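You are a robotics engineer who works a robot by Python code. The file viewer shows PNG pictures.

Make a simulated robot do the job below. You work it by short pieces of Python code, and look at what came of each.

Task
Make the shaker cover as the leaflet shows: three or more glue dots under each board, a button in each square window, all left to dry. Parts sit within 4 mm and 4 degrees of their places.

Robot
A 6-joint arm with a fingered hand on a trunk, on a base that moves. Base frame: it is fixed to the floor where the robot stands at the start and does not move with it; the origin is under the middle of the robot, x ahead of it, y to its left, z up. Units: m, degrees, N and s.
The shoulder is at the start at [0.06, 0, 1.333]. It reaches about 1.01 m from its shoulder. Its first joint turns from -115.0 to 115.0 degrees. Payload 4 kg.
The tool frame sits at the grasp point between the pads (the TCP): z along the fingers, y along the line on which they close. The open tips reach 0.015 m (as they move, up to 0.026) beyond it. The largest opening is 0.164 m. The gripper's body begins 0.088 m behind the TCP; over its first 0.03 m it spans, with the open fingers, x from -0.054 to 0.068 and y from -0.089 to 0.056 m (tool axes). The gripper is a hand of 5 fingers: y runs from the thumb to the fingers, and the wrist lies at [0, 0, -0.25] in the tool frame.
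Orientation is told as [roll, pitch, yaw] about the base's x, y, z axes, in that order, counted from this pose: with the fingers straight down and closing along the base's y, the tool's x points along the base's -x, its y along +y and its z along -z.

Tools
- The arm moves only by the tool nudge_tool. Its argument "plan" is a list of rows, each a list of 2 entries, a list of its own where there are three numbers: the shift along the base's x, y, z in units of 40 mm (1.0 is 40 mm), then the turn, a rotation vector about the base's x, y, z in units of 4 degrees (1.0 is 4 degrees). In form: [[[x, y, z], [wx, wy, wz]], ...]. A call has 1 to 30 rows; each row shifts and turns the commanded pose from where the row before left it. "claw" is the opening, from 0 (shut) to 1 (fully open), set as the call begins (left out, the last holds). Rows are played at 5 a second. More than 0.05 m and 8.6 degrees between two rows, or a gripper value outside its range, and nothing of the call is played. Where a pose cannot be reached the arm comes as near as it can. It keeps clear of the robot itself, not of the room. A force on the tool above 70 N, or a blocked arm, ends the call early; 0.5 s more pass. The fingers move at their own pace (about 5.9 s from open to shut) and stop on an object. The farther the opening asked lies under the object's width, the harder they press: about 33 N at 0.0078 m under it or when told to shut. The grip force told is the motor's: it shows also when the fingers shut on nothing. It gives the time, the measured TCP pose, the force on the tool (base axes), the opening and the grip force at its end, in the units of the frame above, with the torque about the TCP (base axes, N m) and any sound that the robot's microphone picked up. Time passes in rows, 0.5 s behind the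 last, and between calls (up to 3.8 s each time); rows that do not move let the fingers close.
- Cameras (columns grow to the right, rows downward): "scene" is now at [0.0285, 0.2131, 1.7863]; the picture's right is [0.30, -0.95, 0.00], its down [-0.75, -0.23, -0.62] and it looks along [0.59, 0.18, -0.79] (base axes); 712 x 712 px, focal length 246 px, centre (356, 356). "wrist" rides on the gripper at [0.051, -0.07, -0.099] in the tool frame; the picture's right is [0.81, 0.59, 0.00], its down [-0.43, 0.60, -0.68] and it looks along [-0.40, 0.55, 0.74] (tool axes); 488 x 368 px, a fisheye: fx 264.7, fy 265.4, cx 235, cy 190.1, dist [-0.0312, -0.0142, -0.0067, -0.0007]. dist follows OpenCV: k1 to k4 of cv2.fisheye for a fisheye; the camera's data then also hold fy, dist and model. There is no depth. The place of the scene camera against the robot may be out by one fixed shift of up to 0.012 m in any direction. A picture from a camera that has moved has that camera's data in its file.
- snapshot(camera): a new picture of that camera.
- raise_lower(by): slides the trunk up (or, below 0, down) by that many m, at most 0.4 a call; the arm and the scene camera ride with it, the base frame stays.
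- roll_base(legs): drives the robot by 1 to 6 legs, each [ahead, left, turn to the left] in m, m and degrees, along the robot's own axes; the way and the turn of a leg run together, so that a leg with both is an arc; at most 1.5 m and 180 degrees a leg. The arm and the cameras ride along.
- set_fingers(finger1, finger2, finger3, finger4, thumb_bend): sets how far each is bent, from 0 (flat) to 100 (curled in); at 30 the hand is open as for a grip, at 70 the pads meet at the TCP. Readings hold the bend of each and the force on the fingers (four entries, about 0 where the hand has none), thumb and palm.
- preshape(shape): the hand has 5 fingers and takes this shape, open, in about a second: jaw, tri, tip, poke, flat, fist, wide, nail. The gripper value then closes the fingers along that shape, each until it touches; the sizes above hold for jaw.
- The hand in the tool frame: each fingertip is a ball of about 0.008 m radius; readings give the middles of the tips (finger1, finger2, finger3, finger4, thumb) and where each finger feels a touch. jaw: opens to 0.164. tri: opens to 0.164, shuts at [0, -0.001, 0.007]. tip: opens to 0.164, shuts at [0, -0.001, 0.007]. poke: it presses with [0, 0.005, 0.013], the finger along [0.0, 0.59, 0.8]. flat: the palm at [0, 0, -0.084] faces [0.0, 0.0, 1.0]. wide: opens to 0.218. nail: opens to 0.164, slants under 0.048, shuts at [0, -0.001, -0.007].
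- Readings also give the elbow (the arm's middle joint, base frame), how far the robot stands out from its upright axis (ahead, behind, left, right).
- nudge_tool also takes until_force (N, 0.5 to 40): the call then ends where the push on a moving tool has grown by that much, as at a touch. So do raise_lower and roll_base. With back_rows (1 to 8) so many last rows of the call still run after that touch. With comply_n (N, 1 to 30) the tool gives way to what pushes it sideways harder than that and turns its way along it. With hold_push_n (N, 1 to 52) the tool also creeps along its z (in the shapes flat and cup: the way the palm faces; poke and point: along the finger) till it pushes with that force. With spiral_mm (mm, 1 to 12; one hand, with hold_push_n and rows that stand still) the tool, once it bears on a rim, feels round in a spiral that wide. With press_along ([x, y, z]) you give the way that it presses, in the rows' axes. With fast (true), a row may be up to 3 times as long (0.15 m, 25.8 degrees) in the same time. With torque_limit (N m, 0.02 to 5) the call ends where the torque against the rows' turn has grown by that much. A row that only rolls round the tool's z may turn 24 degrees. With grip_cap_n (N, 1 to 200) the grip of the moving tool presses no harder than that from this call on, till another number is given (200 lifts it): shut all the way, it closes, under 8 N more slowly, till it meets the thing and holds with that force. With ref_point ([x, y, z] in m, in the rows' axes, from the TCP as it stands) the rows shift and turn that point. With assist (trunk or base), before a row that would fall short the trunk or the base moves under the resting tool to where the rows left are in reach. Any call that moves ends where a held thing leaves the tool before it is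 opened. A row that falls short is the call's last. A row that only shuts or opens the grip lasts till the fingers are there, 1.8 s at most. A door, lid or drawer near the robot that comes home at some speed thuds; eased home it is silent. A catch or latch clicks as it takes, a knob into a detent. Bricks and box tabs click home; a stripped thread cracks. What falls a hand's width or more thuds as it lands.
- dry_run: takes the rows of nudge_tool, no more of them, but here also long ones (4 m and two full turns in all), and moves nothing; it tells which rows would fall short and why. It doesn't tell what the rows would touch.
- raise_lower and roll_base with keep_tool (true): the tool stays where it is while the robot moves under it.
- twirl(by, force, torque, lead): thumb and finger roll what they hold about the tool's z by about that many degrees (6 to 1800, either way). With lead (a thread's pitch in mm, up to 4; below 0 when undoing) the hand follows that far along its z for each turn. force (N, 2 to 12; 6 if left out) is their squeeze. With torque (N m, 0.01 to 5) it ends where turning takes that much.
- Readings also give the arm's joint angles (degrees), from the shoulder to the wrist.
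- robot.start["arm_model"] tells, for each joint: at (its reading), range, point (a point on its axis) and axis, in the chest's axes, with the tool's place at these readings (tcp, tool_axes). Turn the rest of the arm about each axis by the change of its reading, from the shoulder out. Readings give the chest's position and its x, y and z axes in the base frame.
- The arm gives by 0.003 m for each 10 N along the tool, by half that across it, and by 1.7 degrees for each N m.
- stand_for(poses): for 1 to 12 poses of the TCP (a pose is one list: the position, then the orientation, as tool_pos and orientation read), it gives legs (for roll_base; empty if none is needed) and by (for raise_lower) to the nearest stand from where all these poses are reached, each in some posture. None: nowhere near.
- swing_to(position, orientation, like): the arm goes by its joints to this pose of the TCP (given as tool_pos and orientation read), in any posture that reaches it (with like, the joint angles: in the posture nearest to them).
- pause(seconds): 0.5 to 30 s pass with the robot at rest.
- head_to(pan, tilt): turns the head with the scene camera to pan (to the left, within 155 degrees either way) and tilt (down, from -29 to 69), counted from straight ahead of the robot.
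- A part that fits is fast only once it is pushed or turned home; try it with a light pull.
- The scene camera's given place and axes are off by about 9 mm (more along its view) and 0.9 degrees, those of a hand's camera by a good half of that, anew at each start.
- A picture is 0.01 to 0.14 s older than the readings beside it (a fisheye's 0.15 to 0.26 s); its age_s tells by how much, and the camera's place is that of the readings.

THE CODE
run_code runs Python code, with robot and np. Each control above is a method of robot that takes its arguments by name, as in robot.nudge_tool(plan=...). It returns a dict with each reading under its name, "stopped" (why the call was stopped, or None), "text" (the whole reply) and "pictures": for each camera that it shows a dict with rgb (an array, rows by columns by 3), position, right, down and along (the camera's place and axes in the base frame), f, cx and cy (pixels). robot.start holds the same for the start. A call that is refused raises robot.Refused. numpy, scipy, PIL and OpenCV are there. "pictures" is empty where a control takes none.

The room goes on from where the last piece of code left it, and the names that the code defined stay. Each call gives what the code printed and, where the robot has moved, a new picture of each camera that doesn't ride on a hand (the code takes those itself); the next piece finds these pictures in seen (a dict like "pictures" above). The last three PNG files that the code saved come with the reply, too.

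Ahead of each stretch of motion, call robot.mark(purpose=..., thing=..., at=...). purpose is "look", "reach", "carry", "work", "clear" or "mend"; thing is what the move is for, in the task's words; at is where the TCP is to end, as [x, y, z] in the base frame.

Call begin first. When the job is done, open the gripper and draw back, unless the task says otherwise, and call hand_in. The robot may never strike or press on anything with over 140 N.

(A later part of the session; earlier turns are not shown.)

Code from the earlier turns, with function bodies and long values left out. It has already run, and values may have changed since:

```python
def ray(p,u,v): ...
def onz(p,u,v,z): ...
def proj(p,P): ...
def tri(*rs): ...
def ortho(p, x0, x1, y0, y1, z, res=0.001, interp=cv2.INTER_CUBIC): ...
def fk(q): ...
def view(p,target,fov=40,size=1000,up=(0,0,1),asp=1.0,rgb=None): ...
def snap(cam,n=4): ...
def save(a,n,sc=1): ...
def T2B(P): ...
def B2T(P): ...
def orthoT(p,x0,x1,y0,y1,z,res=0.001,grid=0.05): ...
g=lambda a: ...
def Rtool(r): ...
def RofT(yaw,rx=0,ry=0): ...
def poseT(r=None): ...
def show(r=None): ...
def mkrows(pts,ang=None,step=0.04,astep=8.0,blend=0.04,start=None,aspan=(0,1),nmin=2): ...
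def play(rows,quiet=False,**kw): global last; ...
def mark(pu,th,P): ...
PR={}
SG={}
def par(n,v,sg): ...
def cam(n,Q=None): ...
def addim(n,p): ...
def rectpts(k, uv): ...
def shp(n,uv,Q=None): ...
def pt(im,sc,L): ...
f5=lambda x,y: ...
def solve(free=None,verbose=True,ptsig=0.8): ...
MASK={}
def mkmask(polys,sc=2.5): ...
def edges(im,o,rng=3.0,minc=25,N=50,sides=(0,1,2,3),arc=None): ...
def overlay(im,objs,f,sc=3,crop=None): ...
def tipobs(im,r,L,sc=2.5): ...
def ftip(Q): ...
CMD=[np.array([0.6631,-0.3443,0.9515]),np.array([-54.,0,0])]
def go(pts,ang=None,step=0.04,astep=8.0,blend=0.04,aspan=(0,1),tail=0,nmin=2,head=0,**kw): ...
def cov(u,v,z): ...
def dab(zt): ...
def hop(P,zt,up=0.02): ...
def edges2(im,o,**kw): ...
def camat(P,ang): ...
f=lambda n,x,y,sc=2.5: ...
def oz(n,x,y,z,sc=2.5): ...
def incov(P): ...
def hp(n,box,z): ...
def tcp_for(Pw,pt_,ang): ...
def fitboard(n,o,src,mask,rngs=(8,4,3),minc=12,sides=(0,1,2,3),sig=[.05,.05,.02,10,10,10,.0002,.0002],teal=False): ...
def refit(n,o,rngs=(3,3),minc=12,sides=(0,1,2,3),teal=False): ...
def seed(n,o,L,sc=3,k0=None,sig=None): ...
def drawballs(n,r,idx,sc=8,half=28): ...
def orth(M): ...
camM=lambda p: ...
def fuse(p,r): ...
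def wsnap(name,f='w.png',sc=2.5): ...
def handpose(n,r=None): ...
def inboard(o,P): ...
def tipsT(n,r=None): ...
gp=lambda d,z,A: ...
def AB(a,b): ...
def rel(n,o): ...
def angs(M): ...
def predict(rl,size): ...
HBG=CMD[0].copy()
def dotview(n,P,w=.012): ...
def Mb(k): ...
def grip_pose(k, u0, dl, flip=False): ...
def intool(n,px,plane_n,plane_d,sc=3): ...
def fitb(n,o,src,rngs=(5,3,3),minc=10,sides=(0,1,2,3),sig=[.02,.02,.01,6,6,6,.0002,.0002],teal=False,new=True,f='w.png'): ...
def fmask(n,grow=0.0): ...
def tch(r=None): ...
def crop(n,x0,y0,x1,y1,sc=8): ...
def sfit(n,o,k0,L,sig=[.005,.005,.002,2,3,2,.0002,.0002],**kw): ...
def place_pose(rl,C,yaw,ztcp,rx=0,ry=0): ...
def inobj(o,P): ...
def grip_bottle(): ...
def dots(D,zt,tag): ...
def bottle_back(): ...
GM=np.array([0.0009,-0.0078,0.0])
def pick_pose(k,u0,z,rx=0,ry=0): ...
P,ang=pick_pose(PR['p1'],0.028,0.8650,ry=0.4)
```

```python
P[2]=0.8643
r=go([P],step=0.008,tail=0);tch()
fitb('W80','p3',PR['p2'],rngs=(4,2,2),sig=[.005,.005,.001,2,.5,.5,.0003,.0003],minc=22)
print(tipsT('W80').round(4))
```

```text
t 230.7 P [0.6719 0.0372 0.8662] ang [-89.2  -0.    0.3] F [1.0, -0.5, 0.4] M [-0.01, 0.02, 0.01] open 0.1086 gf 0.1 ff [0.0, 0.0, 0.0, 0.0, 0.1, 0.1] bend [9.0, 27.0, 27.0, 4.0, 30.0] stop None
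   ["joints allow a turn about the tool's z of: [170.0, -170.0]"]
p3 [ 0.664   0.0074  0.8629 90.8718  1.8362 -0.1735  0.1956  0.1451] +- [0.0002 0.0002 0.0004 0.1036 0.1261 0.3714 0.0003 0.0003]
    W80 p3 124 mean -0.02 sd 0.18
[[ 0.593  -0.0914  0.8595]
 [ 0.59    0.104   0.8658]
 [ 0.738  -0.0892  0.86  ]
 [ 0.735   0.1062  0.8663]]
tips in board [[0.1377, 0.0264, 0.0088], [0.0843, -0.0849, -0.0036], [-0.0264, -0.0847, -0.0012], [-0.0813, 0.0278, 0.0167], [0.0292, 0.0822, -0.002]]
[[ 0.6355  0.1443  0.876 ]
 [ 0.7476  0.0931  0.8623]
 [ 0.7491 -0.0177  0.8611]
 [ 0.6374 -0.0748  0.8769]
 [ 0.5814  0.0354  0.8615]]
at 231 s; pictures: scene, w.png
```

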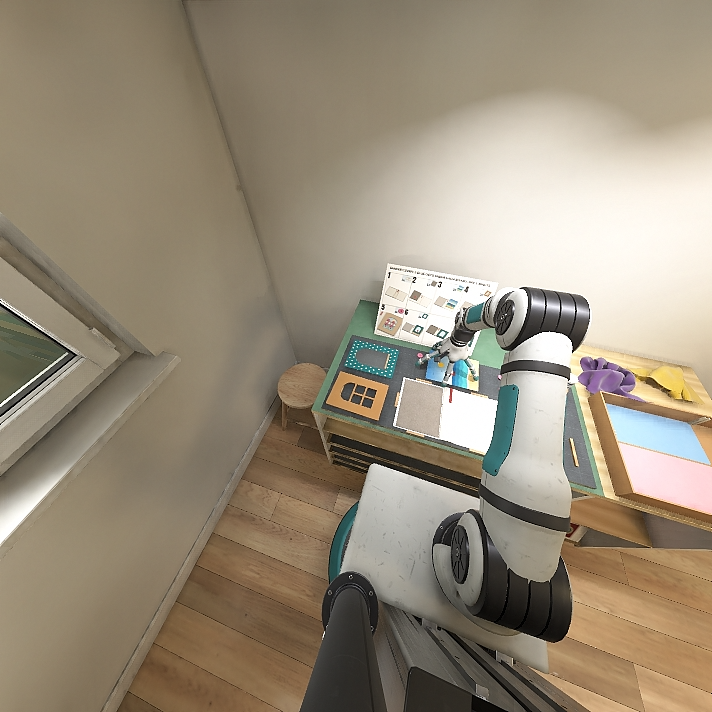

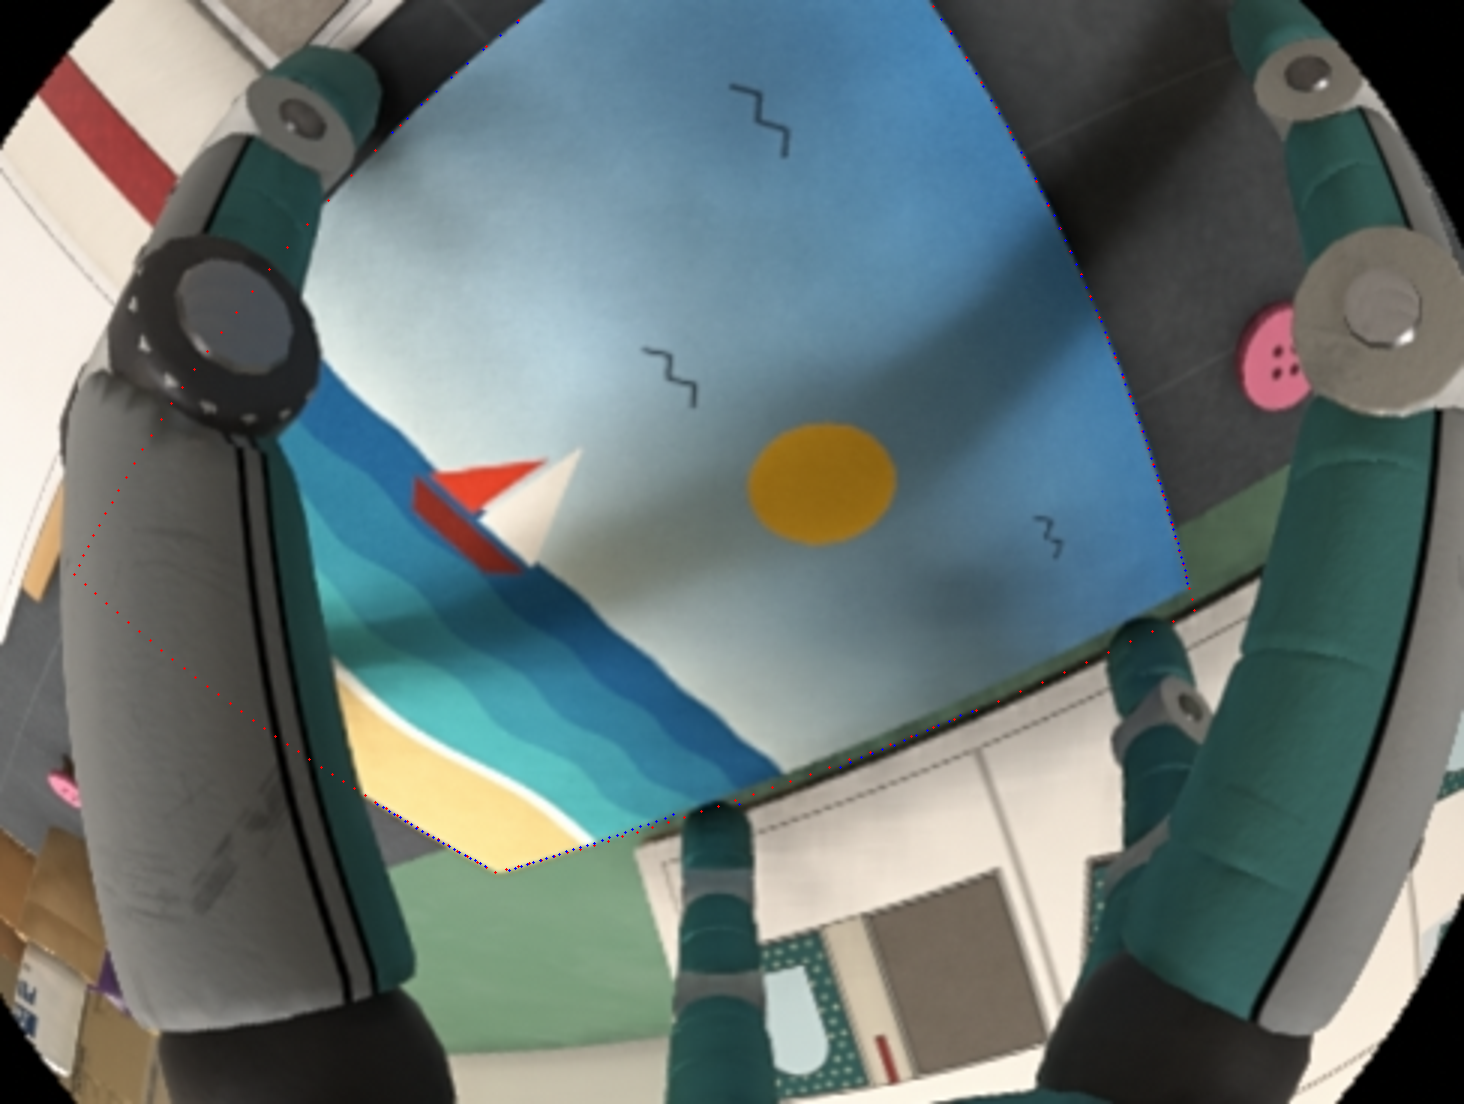

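```python
last=robot.set_fingers(thumb_bend=35,finger2=31.8,finger3=31.8);show();tch()
r=go([P+[0,0,-0.003]],ang=[ang[0],0,0.6],nmin=1,tail=2);tch()
fitb('W81','p4',PR['p2'],rngs=(2,2),sig=[.003,.003,.001,1,.3,.5,.0003,.0003],minc=22)
print(tipsT('W81').round(4))
```

```text
t 232.0 P [0.6717 0.0371 0.8662] ang [-89.2  -0.    0.3] F [0.4, 0.4, 0.7] M [0.02, 0.02, -0.02] open 0.1098 gf 0.1 ff [0.0, 0.0, 0.0, 0.1, 0.1, 0.1] bend [9.0, 31.0, 31.0, 4.0, 23.0] stop None
   ['mean force: [0.31, 0.07, 0.19]']
t 233.1 P [0.6714 0.036  0.8618] ang [-89.1  -0.1   0.8] F [1.9, -0.1, 3.6] M [-0.09, 0.28, 0.06] open 0.1085 gf 2.3 ff [0.0, 0.0, 0.2, 0.0, 3.4, 0.0] bend [9.0, 31.0, 31.0, 4.0, 32.0] stop None
   ['mean force: [0.99, -0.21, 3.82]', 'touch: [-, -, -, -, [-0.0007, -0.0979, 0.0113]]', "joints allow a turn about the tool's z of: [170.0, -170.0]"]
touch-tip [None, None, None, None, [-0.001, -0.0074, 0.0073]]
tips [[0.108, -0.0354, -0.0088], [0.0511, 0.0711, 0.0066], [-0.0517, 0.0728, 0.0073], [-0.1111, -0.0365, -0.0098], [0.0003, -0.0905, 0.004]]
p4 [ 0.6617  0.0072  0.8623 91.2437 -0.0241  0.0468  0.1955  0.1452] +- [0.0002 0.0002 0.0004 0.1036 0.1076 0.3741 0.0003 0.0003]
    W81 p4 122 mean -0.00 sd 0.08
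[[ 0.5912 -0.0921  0.8624]
 [ 0.587   0.1034  0.8623]
 [ 0.7364 -0.0889  0.8622]
 [ 0.7321  0.1065  0.8622]]
tips in board [[0.1367, 0.0244, 0.0104], [0.0791, -0.0815, -0.0066], [-0.0237, -0.0826, -0.0071], [-0.0824, 0.0268, 0.0117], [0.0294, 0.0803, -0.0015]]
[[ 0.6344  0.1434  0.8726]
 [ 0.7415  0.0881  0.8556]
 [ 0.7447 -0.0147  0.8551]
 [ 0.6366 -0.0757  0.874 ]
 [ 0.5807  0.0348  0.8609]]
at 233 s; pictures: scene, w.png
```

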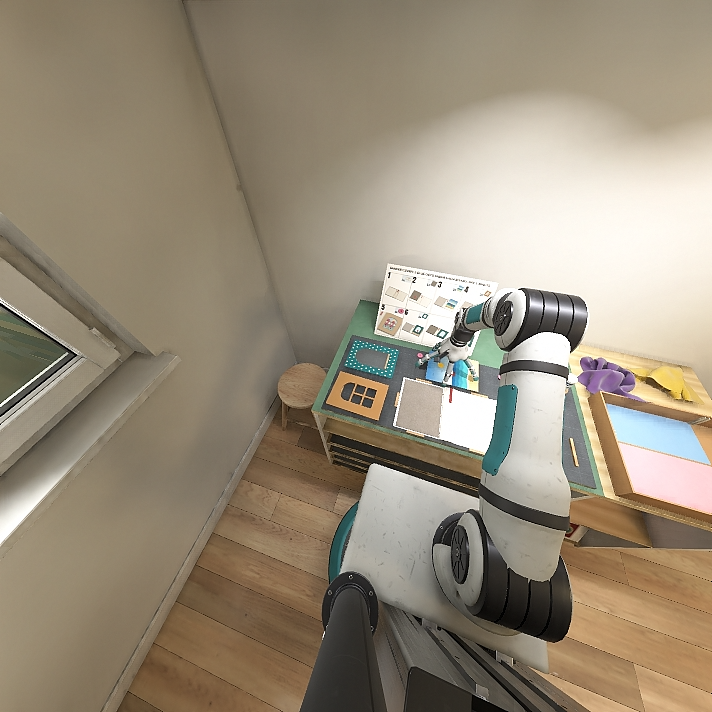

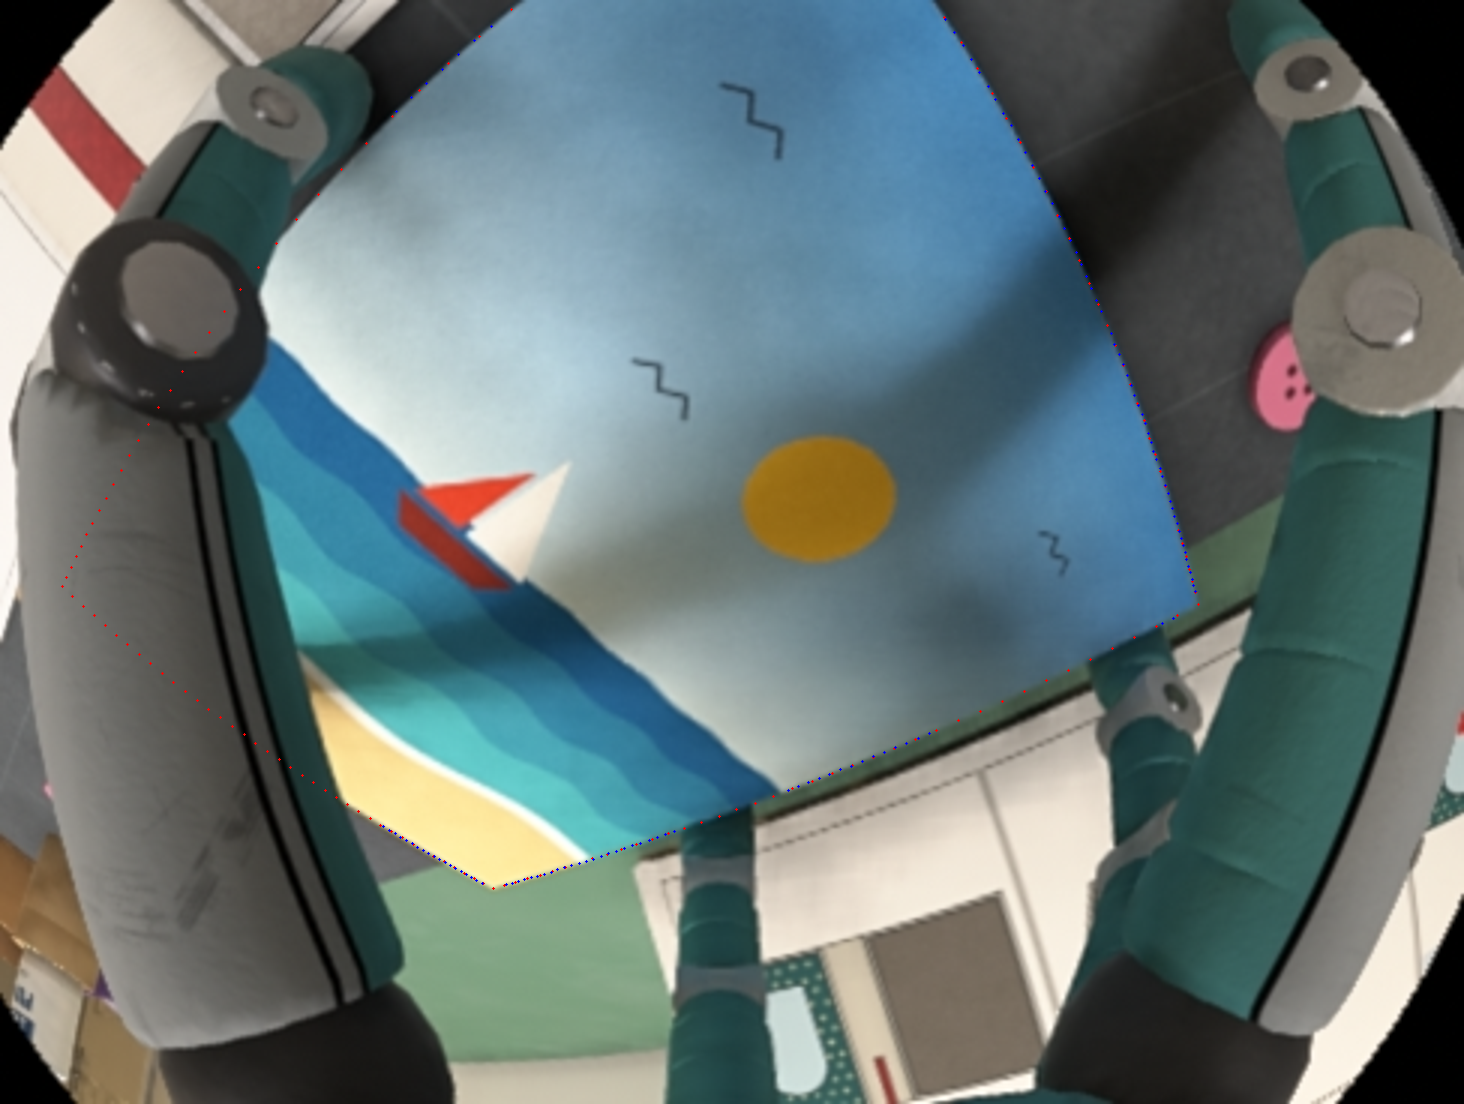

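```python
r=go([CMD[0]+[0.0032,0,0.0008]],nmin=1,tail=1);tch()
k=PR['p4'].copy();k[0]+=0.002
fitb('W82','p5',k,rngs=(4,2,2),sig=[.003,.003,.001,1,.3,.5,.0003,.0003],minc=22)
print(tipsT('W82').round(4))
```

```text
t 234.2 P [0.6749 0.0367 0.8623] ang [-89.2  -0.1   0.7] F [0.4, 0.6, 0.9] M [-0.02, 0.04, 0.02] open 0.1085 gf 0.7 ff [0.0, 0.1, 0.0, 0.1, 0.7, 0.1] bend [9.0, 31.0, 31.0, 4.0, 31.0] stop None
   ['touch: [-, -, -, -, [0.0001, -0.0908, 0.0118]]', "joints allow a turn about the tool's z of: [170.0, -170.0]"]
touch-tip [None, None, None, None, [-0.0006, 0.0002, 0.0075]]
tips [[0.108, -0.0354, -0.0088], [0.0511, 0.0711, 0.0066], [-0.052, 0.0708, 0.0066], [-0.1111, -0.0365, -0.0098], [0.0007, -0.091, 0.0043]]
p5 [ 0.6669  0.0079  0.8626 90.9753  0.0217 -0.0341  0.1955  0.1452] +- [0.0002 0.0002 0.0004 0.1033 0.0946 0.3665 0.0003 0.0002]
    W82 p5 138 mean -0.01 sd 0.10
[[ 0.596  -0.091   0.8625]
 [ 0.5927  0.1045  0.8626]
 [ 0.7412 -0.0886  0.8626]
 [ 0.7379  0.1069  0.8627]]
tips in board [[0.1366, 0.0255, 0.0103], [0.0793, -0.0806, -0.0064], [-0.0238, -0.0799, -0.0063], [-0.0825, 0.0273, 0.0117], [0.0295, 0.0816, -0.0019]]
[[ 0.6391  0.1441  0.8729]
 [ 0.7462  0.0886  0.8562]
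 [ 0.7473 -0.0145  0.8564]
 [ 0.641  -0.075   0.8742]
 [ 0.5848  0.036   0.8607]]
at 234 s; pictures: scene, w.png
```

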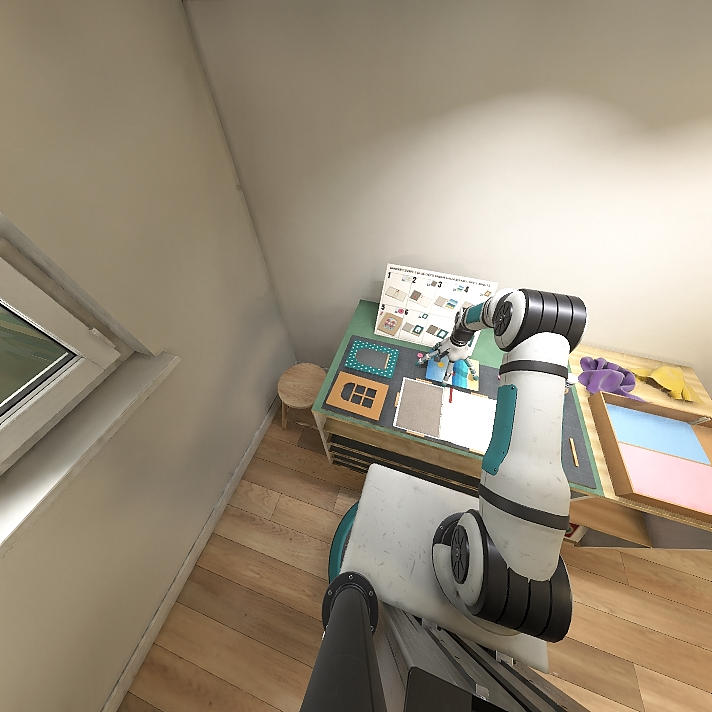

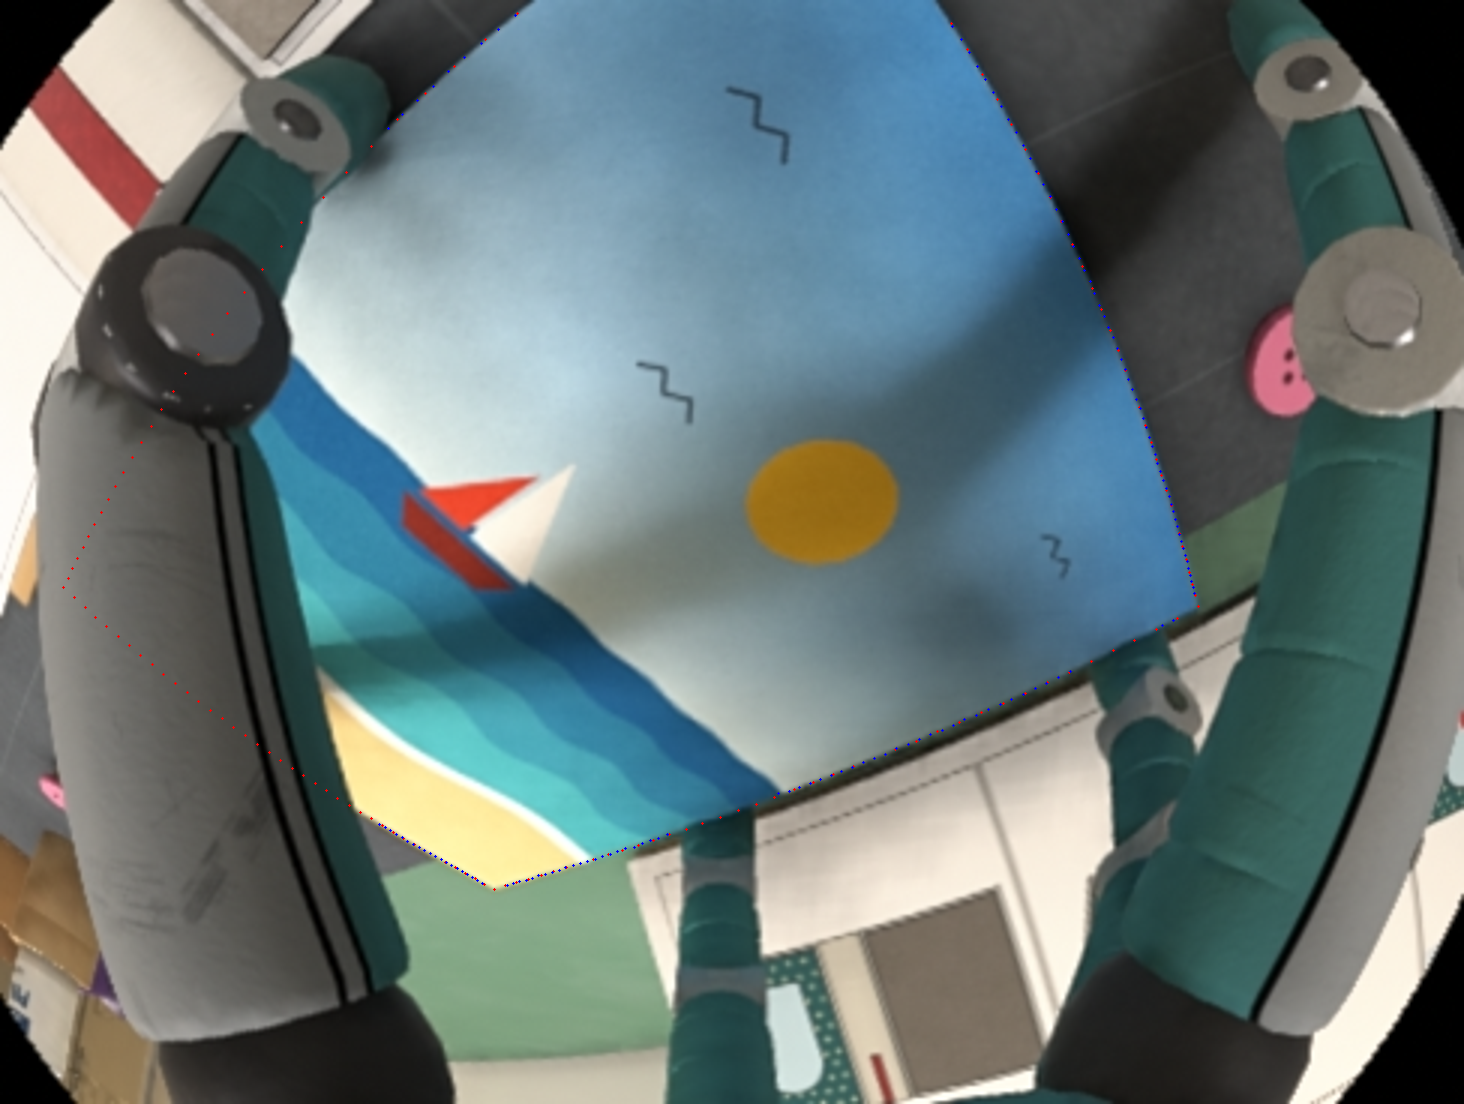

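```python
last=robot.set_fingers(thumb_bend=35);show();tch()
fitb('W83','p6',PR['p5'],rngs=(3,2,2),sig=[.003,.003,.001,1,.3,.7,.0003,.0003],minc=22)
print(tipsT('W83').round(4))
```

```text
t 235.6 P [0.6745 0.0366 0.8628] ang [-89.3  -0.1   0.7] F [-1.3, -0.8, 1.7] M [-0.03, 0.15, 0.01] open 0.1075 gf 1.8 ff [0.1, 0.3, 0.8, 0.1, 2.4, 0.0] bend [9.0, 30.0, 31.0, 4.0, 32.0] stop None
   ['mean force: [-0.33, 0.06, 0.91]', 'touch: [-, -, [-0.0519, 0.0641, 0.0008], -, [-0.0004, -0.0872, 0.0092]]']
touch-tip [None, None, [0.0001, -0.0067, -0.0058], None, [-0.0009, 0.0011, 0.0043]]
tips [[0.108, -0.0354, -0.0088], [0.0531, 0.0726, 0.0067], [-0.052, 0.0708, 0.0066], [-0.1111, -0.0365, -0.0098], [0.0005, -0.0883, 0.0049]]
p6 [ 0.666   0.0079  0.8627 90.9002 -0.0204  0.0141  0.1955  0.1451] +- [0.0002 0.0002 0.0004 0.1127 0.0979 0.4374 0.0003 0.0002]
    W83 p6 139 mean -0.01 sd 0.07
[[ 0.595  -0.091   0.8628]
 [ 0.5919  0.1045  0.8627]
 [ 0.7401 -0.0887  0.8627]
 [ 0.737   0.1068  0.8627]]
tips in board [[0.1367, 0.0258, 0.0104], [0.0816, -0.0819, -0.0064], [-0.0235, -0.0799, -0.0061], [-0.0824, 0.0273, 0.0117], [0.0293, 0.0791, -0.0024]]
[[ 0.6381  0.1442  0.8731]
 [ 0.7466  0.0908  0.8562]
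 [ 0.7463 -0.0143  0.8566]
 [ 0.64   -0.0749  0.8745]
 [ 0.5865  0.036   0.8603]]
at 236 s; pictures: scene, w.png
```

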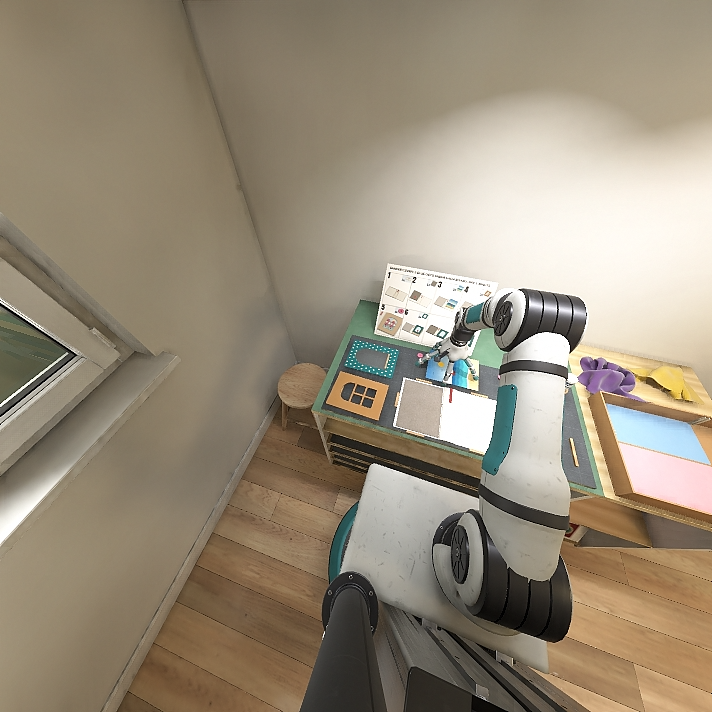

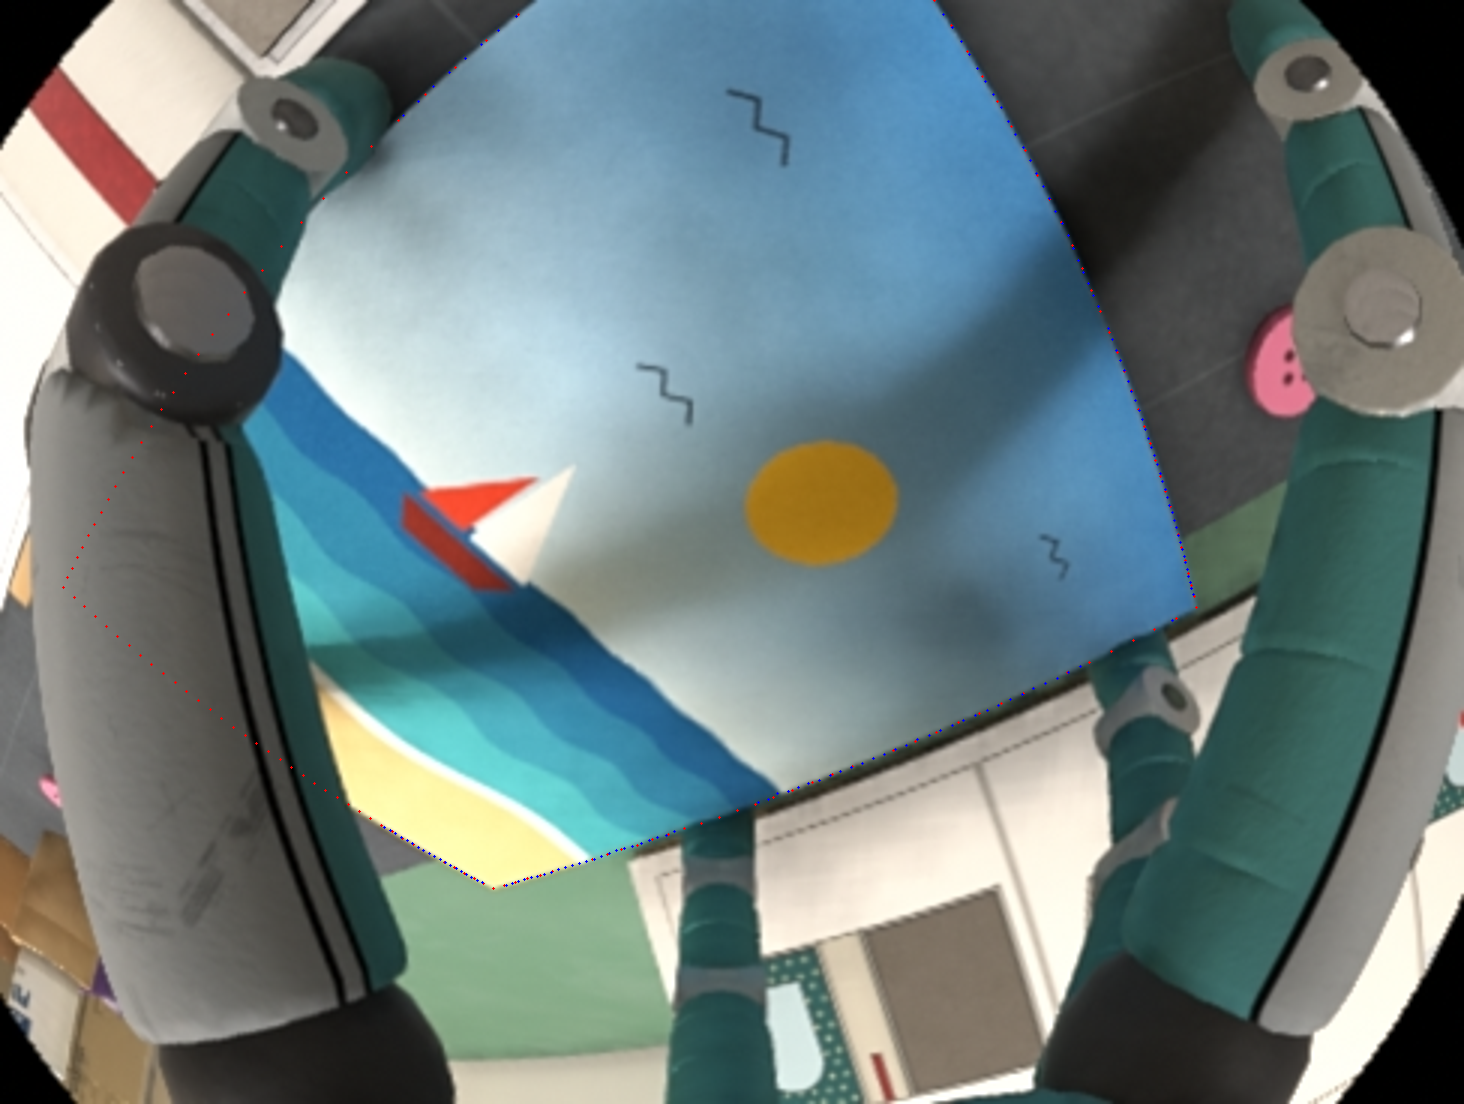

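```python
RL0=rel('W83','p6');SZ=[.1953,.1451]
mark('carry','picture',cov(0.029,-0.11,0.872))
r=go([CMD[0]+[0,0,0.006]],step=0.002,tail=1);tch()
if r['stopped']: CMD[:]=list(poseT())
fitb('W84','p7',predict(RL0,SZ),rngs=(4,2,2),sig=[.003,.003,.003,1,1.5,1.5,.0002,.0002],minc=22)
RL=rel('W84','p7');print(RL0[0].round(4),RL[0].round(4),angs(RL[1]@np.diag([1,-1,-1])).round(2))
```

```text
t 237.2 P [0.6756 0.037  0.8676] ang [-89.3  -0.    0.5] F [0.6, -0.2, 0.2] M [-0.01, -0.03, 0.02] open 0.1062 gf 4.8 ff [0.0, 2.7, 2.1, 0.0, 4.7, 0.0] bend [9.0, 30.0, 30.0, 4.0, 32.0] stop None
   ['touch: [-, [0.0512, 0.0654, 0.0021], [-0.0531, 0.0655, 0.0059], -, [-0.0006, -0.08, 0.005]]', "joints allow a turn about the tool's z of: [170.0, -170.0]"]
touch-tip [None, [0.0003, -0.0079, -0.0048], [-0.0004, -0.0062, -0.0005], None, [0.0001, 0.0048, -0.0014]]
tips [[0.108, -0.0354, -0.0088], [0.0509, 0.0733, 0.0069], [-0.0527, 0.0717, 0.0064], [-0.1111, -0.0365, -0.0098], [-0.0007, -0.0848, 0.0064]]
p7 [ 0.6685  0.0075  0.8659 90.4345  0.3774  0.0207  0.1953  0.1451] +- [0.0006 0.0003 0.0012 0.2727 0.2559 1.2049 0.0002 0.0002]
    W84 p7 101 mean -0.02 sd 0.12
[[ 0.5967 -0.0907  0.8653]
 [ 0.5952  0.1046  0.8666]
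 [ 0.7418 -0.0896  0.8652]
 [ 0.7403  0.1057  0.8665]]
tips in board [[0.1374, 0.0288, 0.0116], [0.0808, -0.0801, -0.0046], [-0.0228, -0.0791, -0.0033], [-0.0817, 0.0286, 0.0141], [0.0283, 0.0777, -0.0024]]
[-0.0278 -0.0084  0.0005] [-0.0285 -0.0065  0.0025] [ 0.35 -0.46  0.4 ]
at 237 s; pictures: scene, w.png
```

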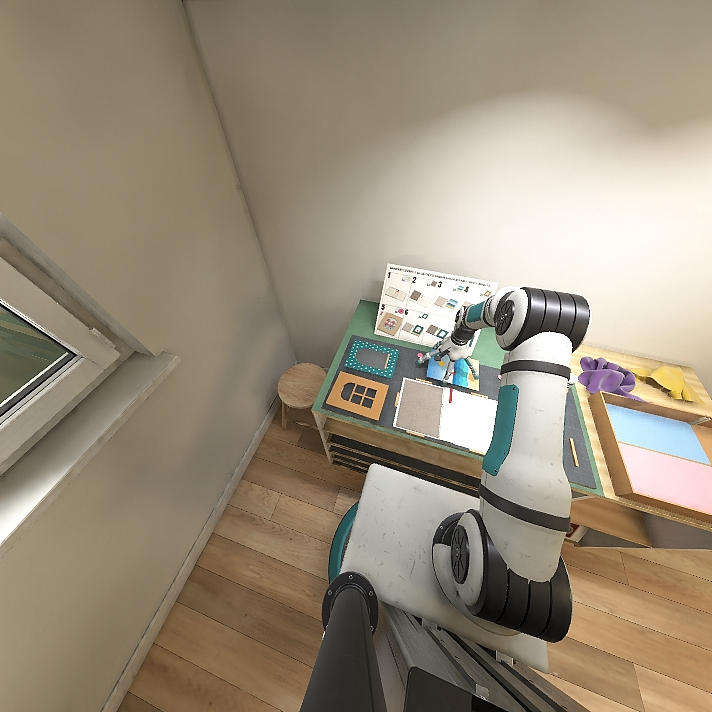

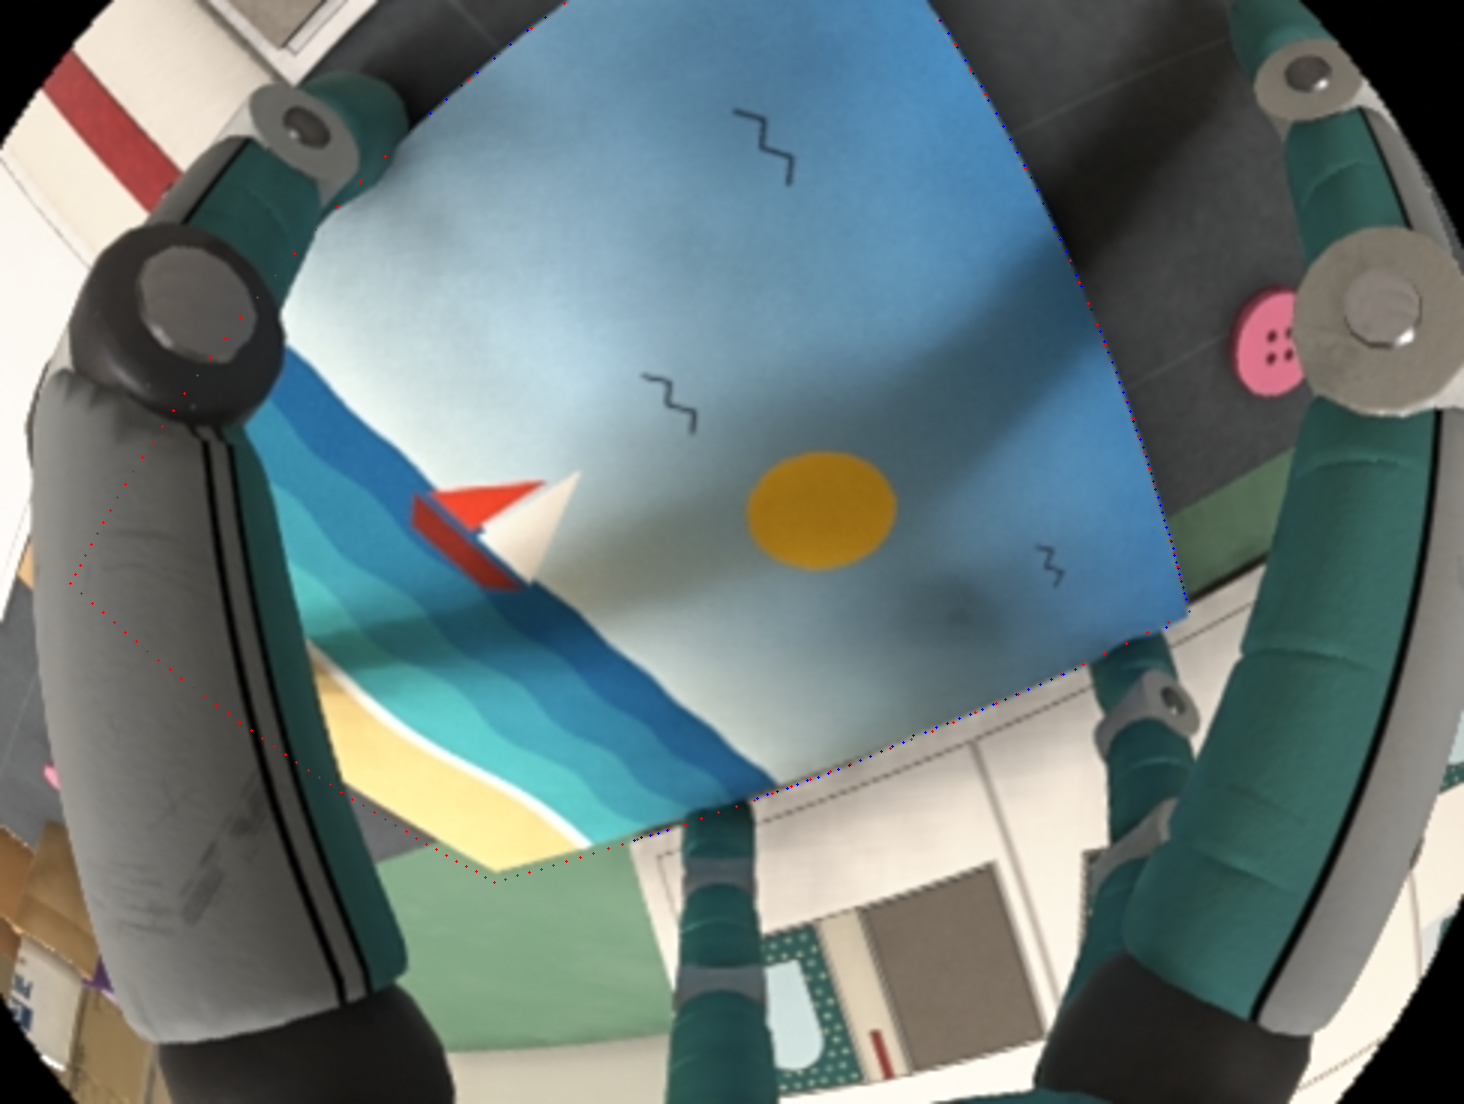

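```python
sfit('W84','p7',predict(RL0,SZ),[(1,(567,2)),(1,(430,116)),(2,(345,787)),(2,(480,862)),(3,(520,866)),(3,(600,845)),(3,(900,740)),(3,(1175,622)),(0,(931,4)),(0,(1070,260)),(0,(1183,590))],sig=[.003,.003,.003,1,1.5,1.5,.0002,.0002],minc=22)
print(tipsT('W84').round(4),CMD)
```

```text
seed [ 0.6692  0.0071  0.8662 90.6145  1.5591  1.5495  0.1953  0.1451] [-0.1  0.1 -0.4  0.5 -0.3  0.8 -0.9  0.5  0.2 -0.3  0. ]
p7 [ 0.6687  0.0071  0.8653 90.5276  1.7382  0.5367  0.1953  0.1451] +- [0.0003 0.0002 0.0007 0.1434 0.1136 0.6555 0.0002 0.0002]
    W84 p7 128 mean 0.02 sd 0.15
[[ 0.5971 -0.0911  0.8629]
 [ 0.5953  0.1041  0.8689]
 [ 0.7422 -0.0898  0.8616]
 [ 0.7404  0.1054  0.8676]]
tips in board [[0.138, 0.0289, 0.0087], [0.0809, -0.0801, -0.0052], [-0.0226, -0.0789, -0.0015], [-0.081, 0.029, 0.0164], [0.0287, 0.0778, -0.0032]]
[[ 0.6387  0.1445  0.8784]
 [ 0.748   0.0889  0.8618]
 [ 0.7478 -0.0147  0.8624]
 [ 0.6406 -0.0746  0.8795]
 [ 0.5906  0.0352  0.8637]] [array([0.6746552 , 0.03425914, 0.8681    ]), array([-89.05789602,   0.        ,   0.6       ])]
at 237 s; pictures: w.png
```

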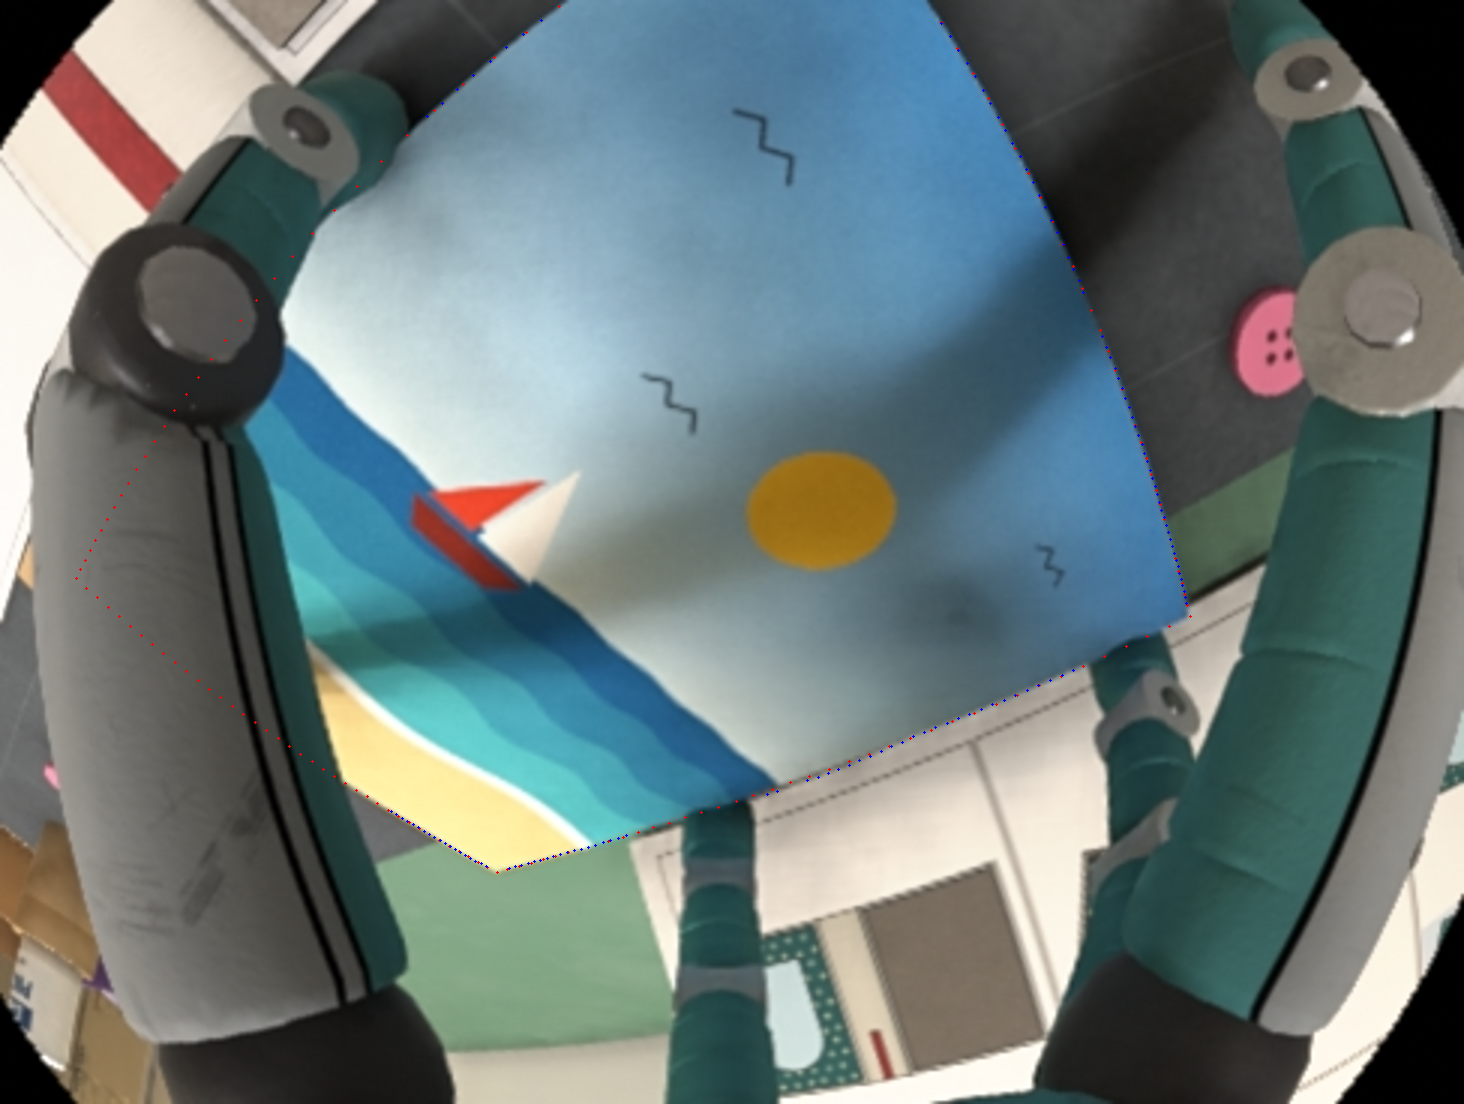

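```python
mark('mend','picture',CMD[0]+[-0.001,0,-0.0055])
r=go([CMD[0]+[-0.001,0,-0.0058]],ang=[ang[0],0.6,1.9],step=0.003,tail=1);tch()
if r['stopped']: CMD[:]=list(poseT())
k=PR['p6'].copy();k[0]=0.6675
fitb('W85','p8',k,rngs=(4,2,2),sig=[.003,.003,.002,1,1,1,.0002,.0002],minc=22)
print(tipsT('W85').round(4))
```

```text
t 238.2 P [0.6749 0.0358 0.8628] ang [-89.2   0.6   1.6] F [0.3, -0.6, 0.7] M [0.02, -0.07, 0.0] open 0.1066 gf 3.5 ff [0.1, 1.7, 1.5, 0.1, 3.3, 0.0] bend [9.0, 31.0, 30.0, 4.0, 32.0] stop None
   ['touch: [-, [0.0534, 0.064, 0.0009], [-0.0531, 0.0642, 0.0004], -, [-0.0002, -0.0817, 0.0043]]', "joints allow a turn about the tool's z of: [170.0, -170.0]"]
touch-tip [None, [-0.0007, -0.0068, -0.0048], [0.0011, -0.0068, -0.0052], None, [-0.0001, 0.0052, -0.0009]]
tips [[0.108, -0.0354, -0.0088], [0.0541, 0.0708, 0.0057], [-0.0542, 0.071, 0.0056], [-0.1111, -0.0365, -0.0098], [-0.0001, -0.0869, 0.0052]]
p8 [ 0.6668  0.0075  0.8621 91.0254  0.2803  0.4176  0.1955  0.1452] +- [0.0003 0.0002 0.0006 0.1295 0.1013 0.5628 0.0002 0.0002]
    W85 p8 134 mean 0.00 sd 0.07
[[ 0.596  -0.0915  0.8622]
 [ 0.5925  0.104   0.8631]
 [ 0.7411 -0.0889  0.8611]
 [ 0.7376  0.1066  0.8621]]
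tips in board [[0.1371, 0.0255, 0.0116], [0.083, -0.0802, -0.0054], [-0.0253, -0.08, -0.006], [-0.082, 0.0274, 0.0113], [0.0293, 0.0777, -0.002]]
[[ 0.6389  0.1441  0.8746]
 [ 0.7454  0.0919  0.8566]
 [ 0.7472 -0.0163  0.8554]
 [ 0.641  -0.075   0.8732]
 [ 0.5886  0.0354  0.8609]]
at 238 s; pictures: scene, w.png
```

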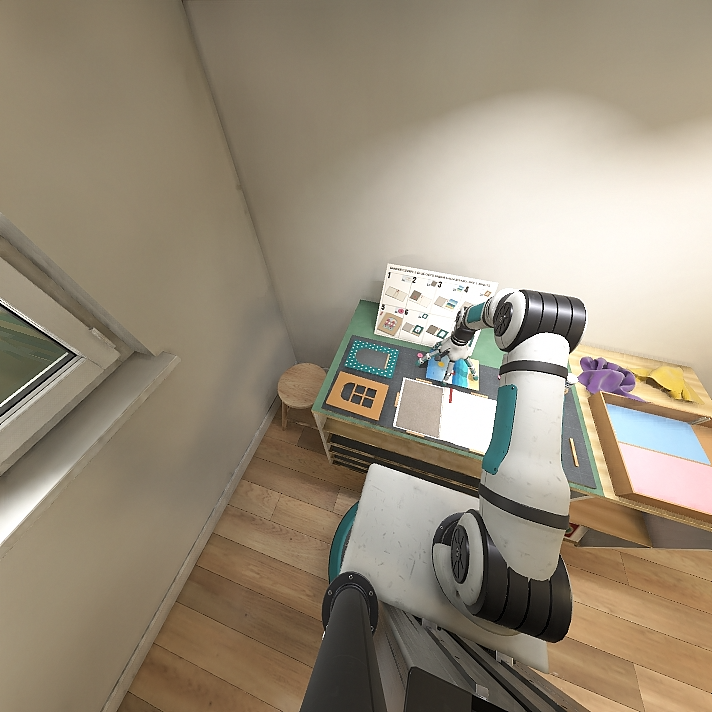

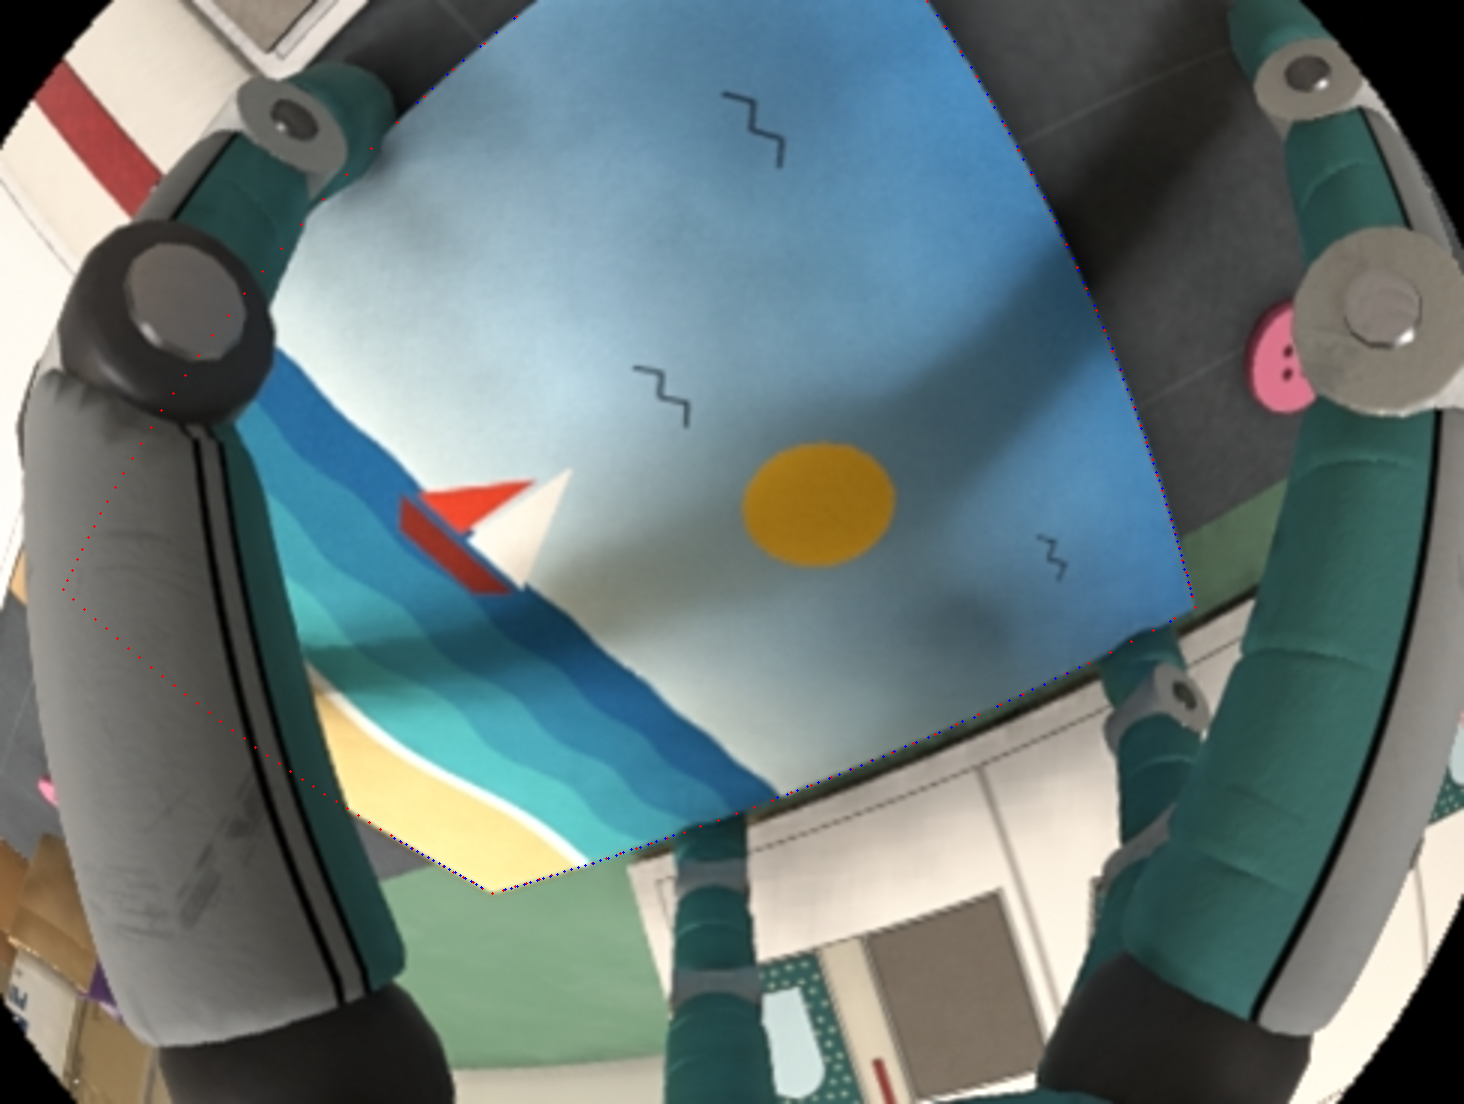

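```python
RL0=rel('W85','p8')
mark('carry','picture',cov(0.029,-0.11,0.872))
r=go([CMD[0]+[-0.002,0,0.018]],ang=[ang[0],0.3,1.3],step=0.010);tch()
if r['stopped']: CMD[:]=list(poseT())
fitb('W86','p9',predict(RL0,SZ),rngs=(6,4,2),sig=[.003,.003,.003,1,1.5,1.5,.0002,.0002],minc=22)
RL=rel('W86','p9');print(RL0[0].round(4),RL[0].round(4),angs(RL[1]@np.diag([1,-1,-1])).round(2))
```

```text
t 239.1 P [0.6717 0.0355 0.8791] ang [-89.2   0.3   1. ] F [0.1, 0.8, 0.2] M [0.02, 0.01, -0.02] open 0.1065 gf 3.3 ff [0.1, 1.7, 1.6, 0.1, 3.3, 0.1] bend [9.0, 31.0, 30.0, 4.0, 32.0] stop None
   ['touch: [-, [0.0538, 0.0636, 0.0012], [-0.0525, 0.0641, 0.0017], -, [0.0004, -0.0811, 0.0037]]', "joints allow a turn about the tool's z of: [170.0, -170.0]"]
touch-tip [None, [-0.0003, -0.0072, -0.0045], [0.0017, -0.0069, -0.0039], None, [0.0005, 0.0058, -0.0015]]
tips [[0.108, -0.0354, -0.0088], [0.0541, 0.0708, 0.0057], [-0.0542, 0.071, 0.0056], [-0.1111, -0.0365, -0.0098], [-0.0001, -0.0869, 0.0052]]
p9 [ 0.6631  0.0073  0.8782 91.0935  0.2024 -0.0612  0.1953  0.1451] +- [0.0003 0.0002 0.0006 0.1395 0.1053 0.6221 0.0002 0.0002]
    W86 p9 129 mean 0.01 sd 0.11
[[ 0.5925 -0.0918  0.8778]
 [ 0.5888  0.1035  0.8785]
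 [ 0.7375 -0.089   0.878 ]
 [ 0.7338  0.1063  0.8787]]
tips in board [[0.1368, 0.0254, 0.0116], [0.0824, -0.0803, -0.0049], [-0.0259, -0.0799, -0.005], [-0.0823, 0.0275, 0.0122], [0.0289, 0.0777, -0.0016]]
[-0.0282 -0.0084  0.0004] [-0.0278 -0.0083  0.0011] [-0.28 -1.05 -0.11]
at 239 s; pictures: scene, w.png
```

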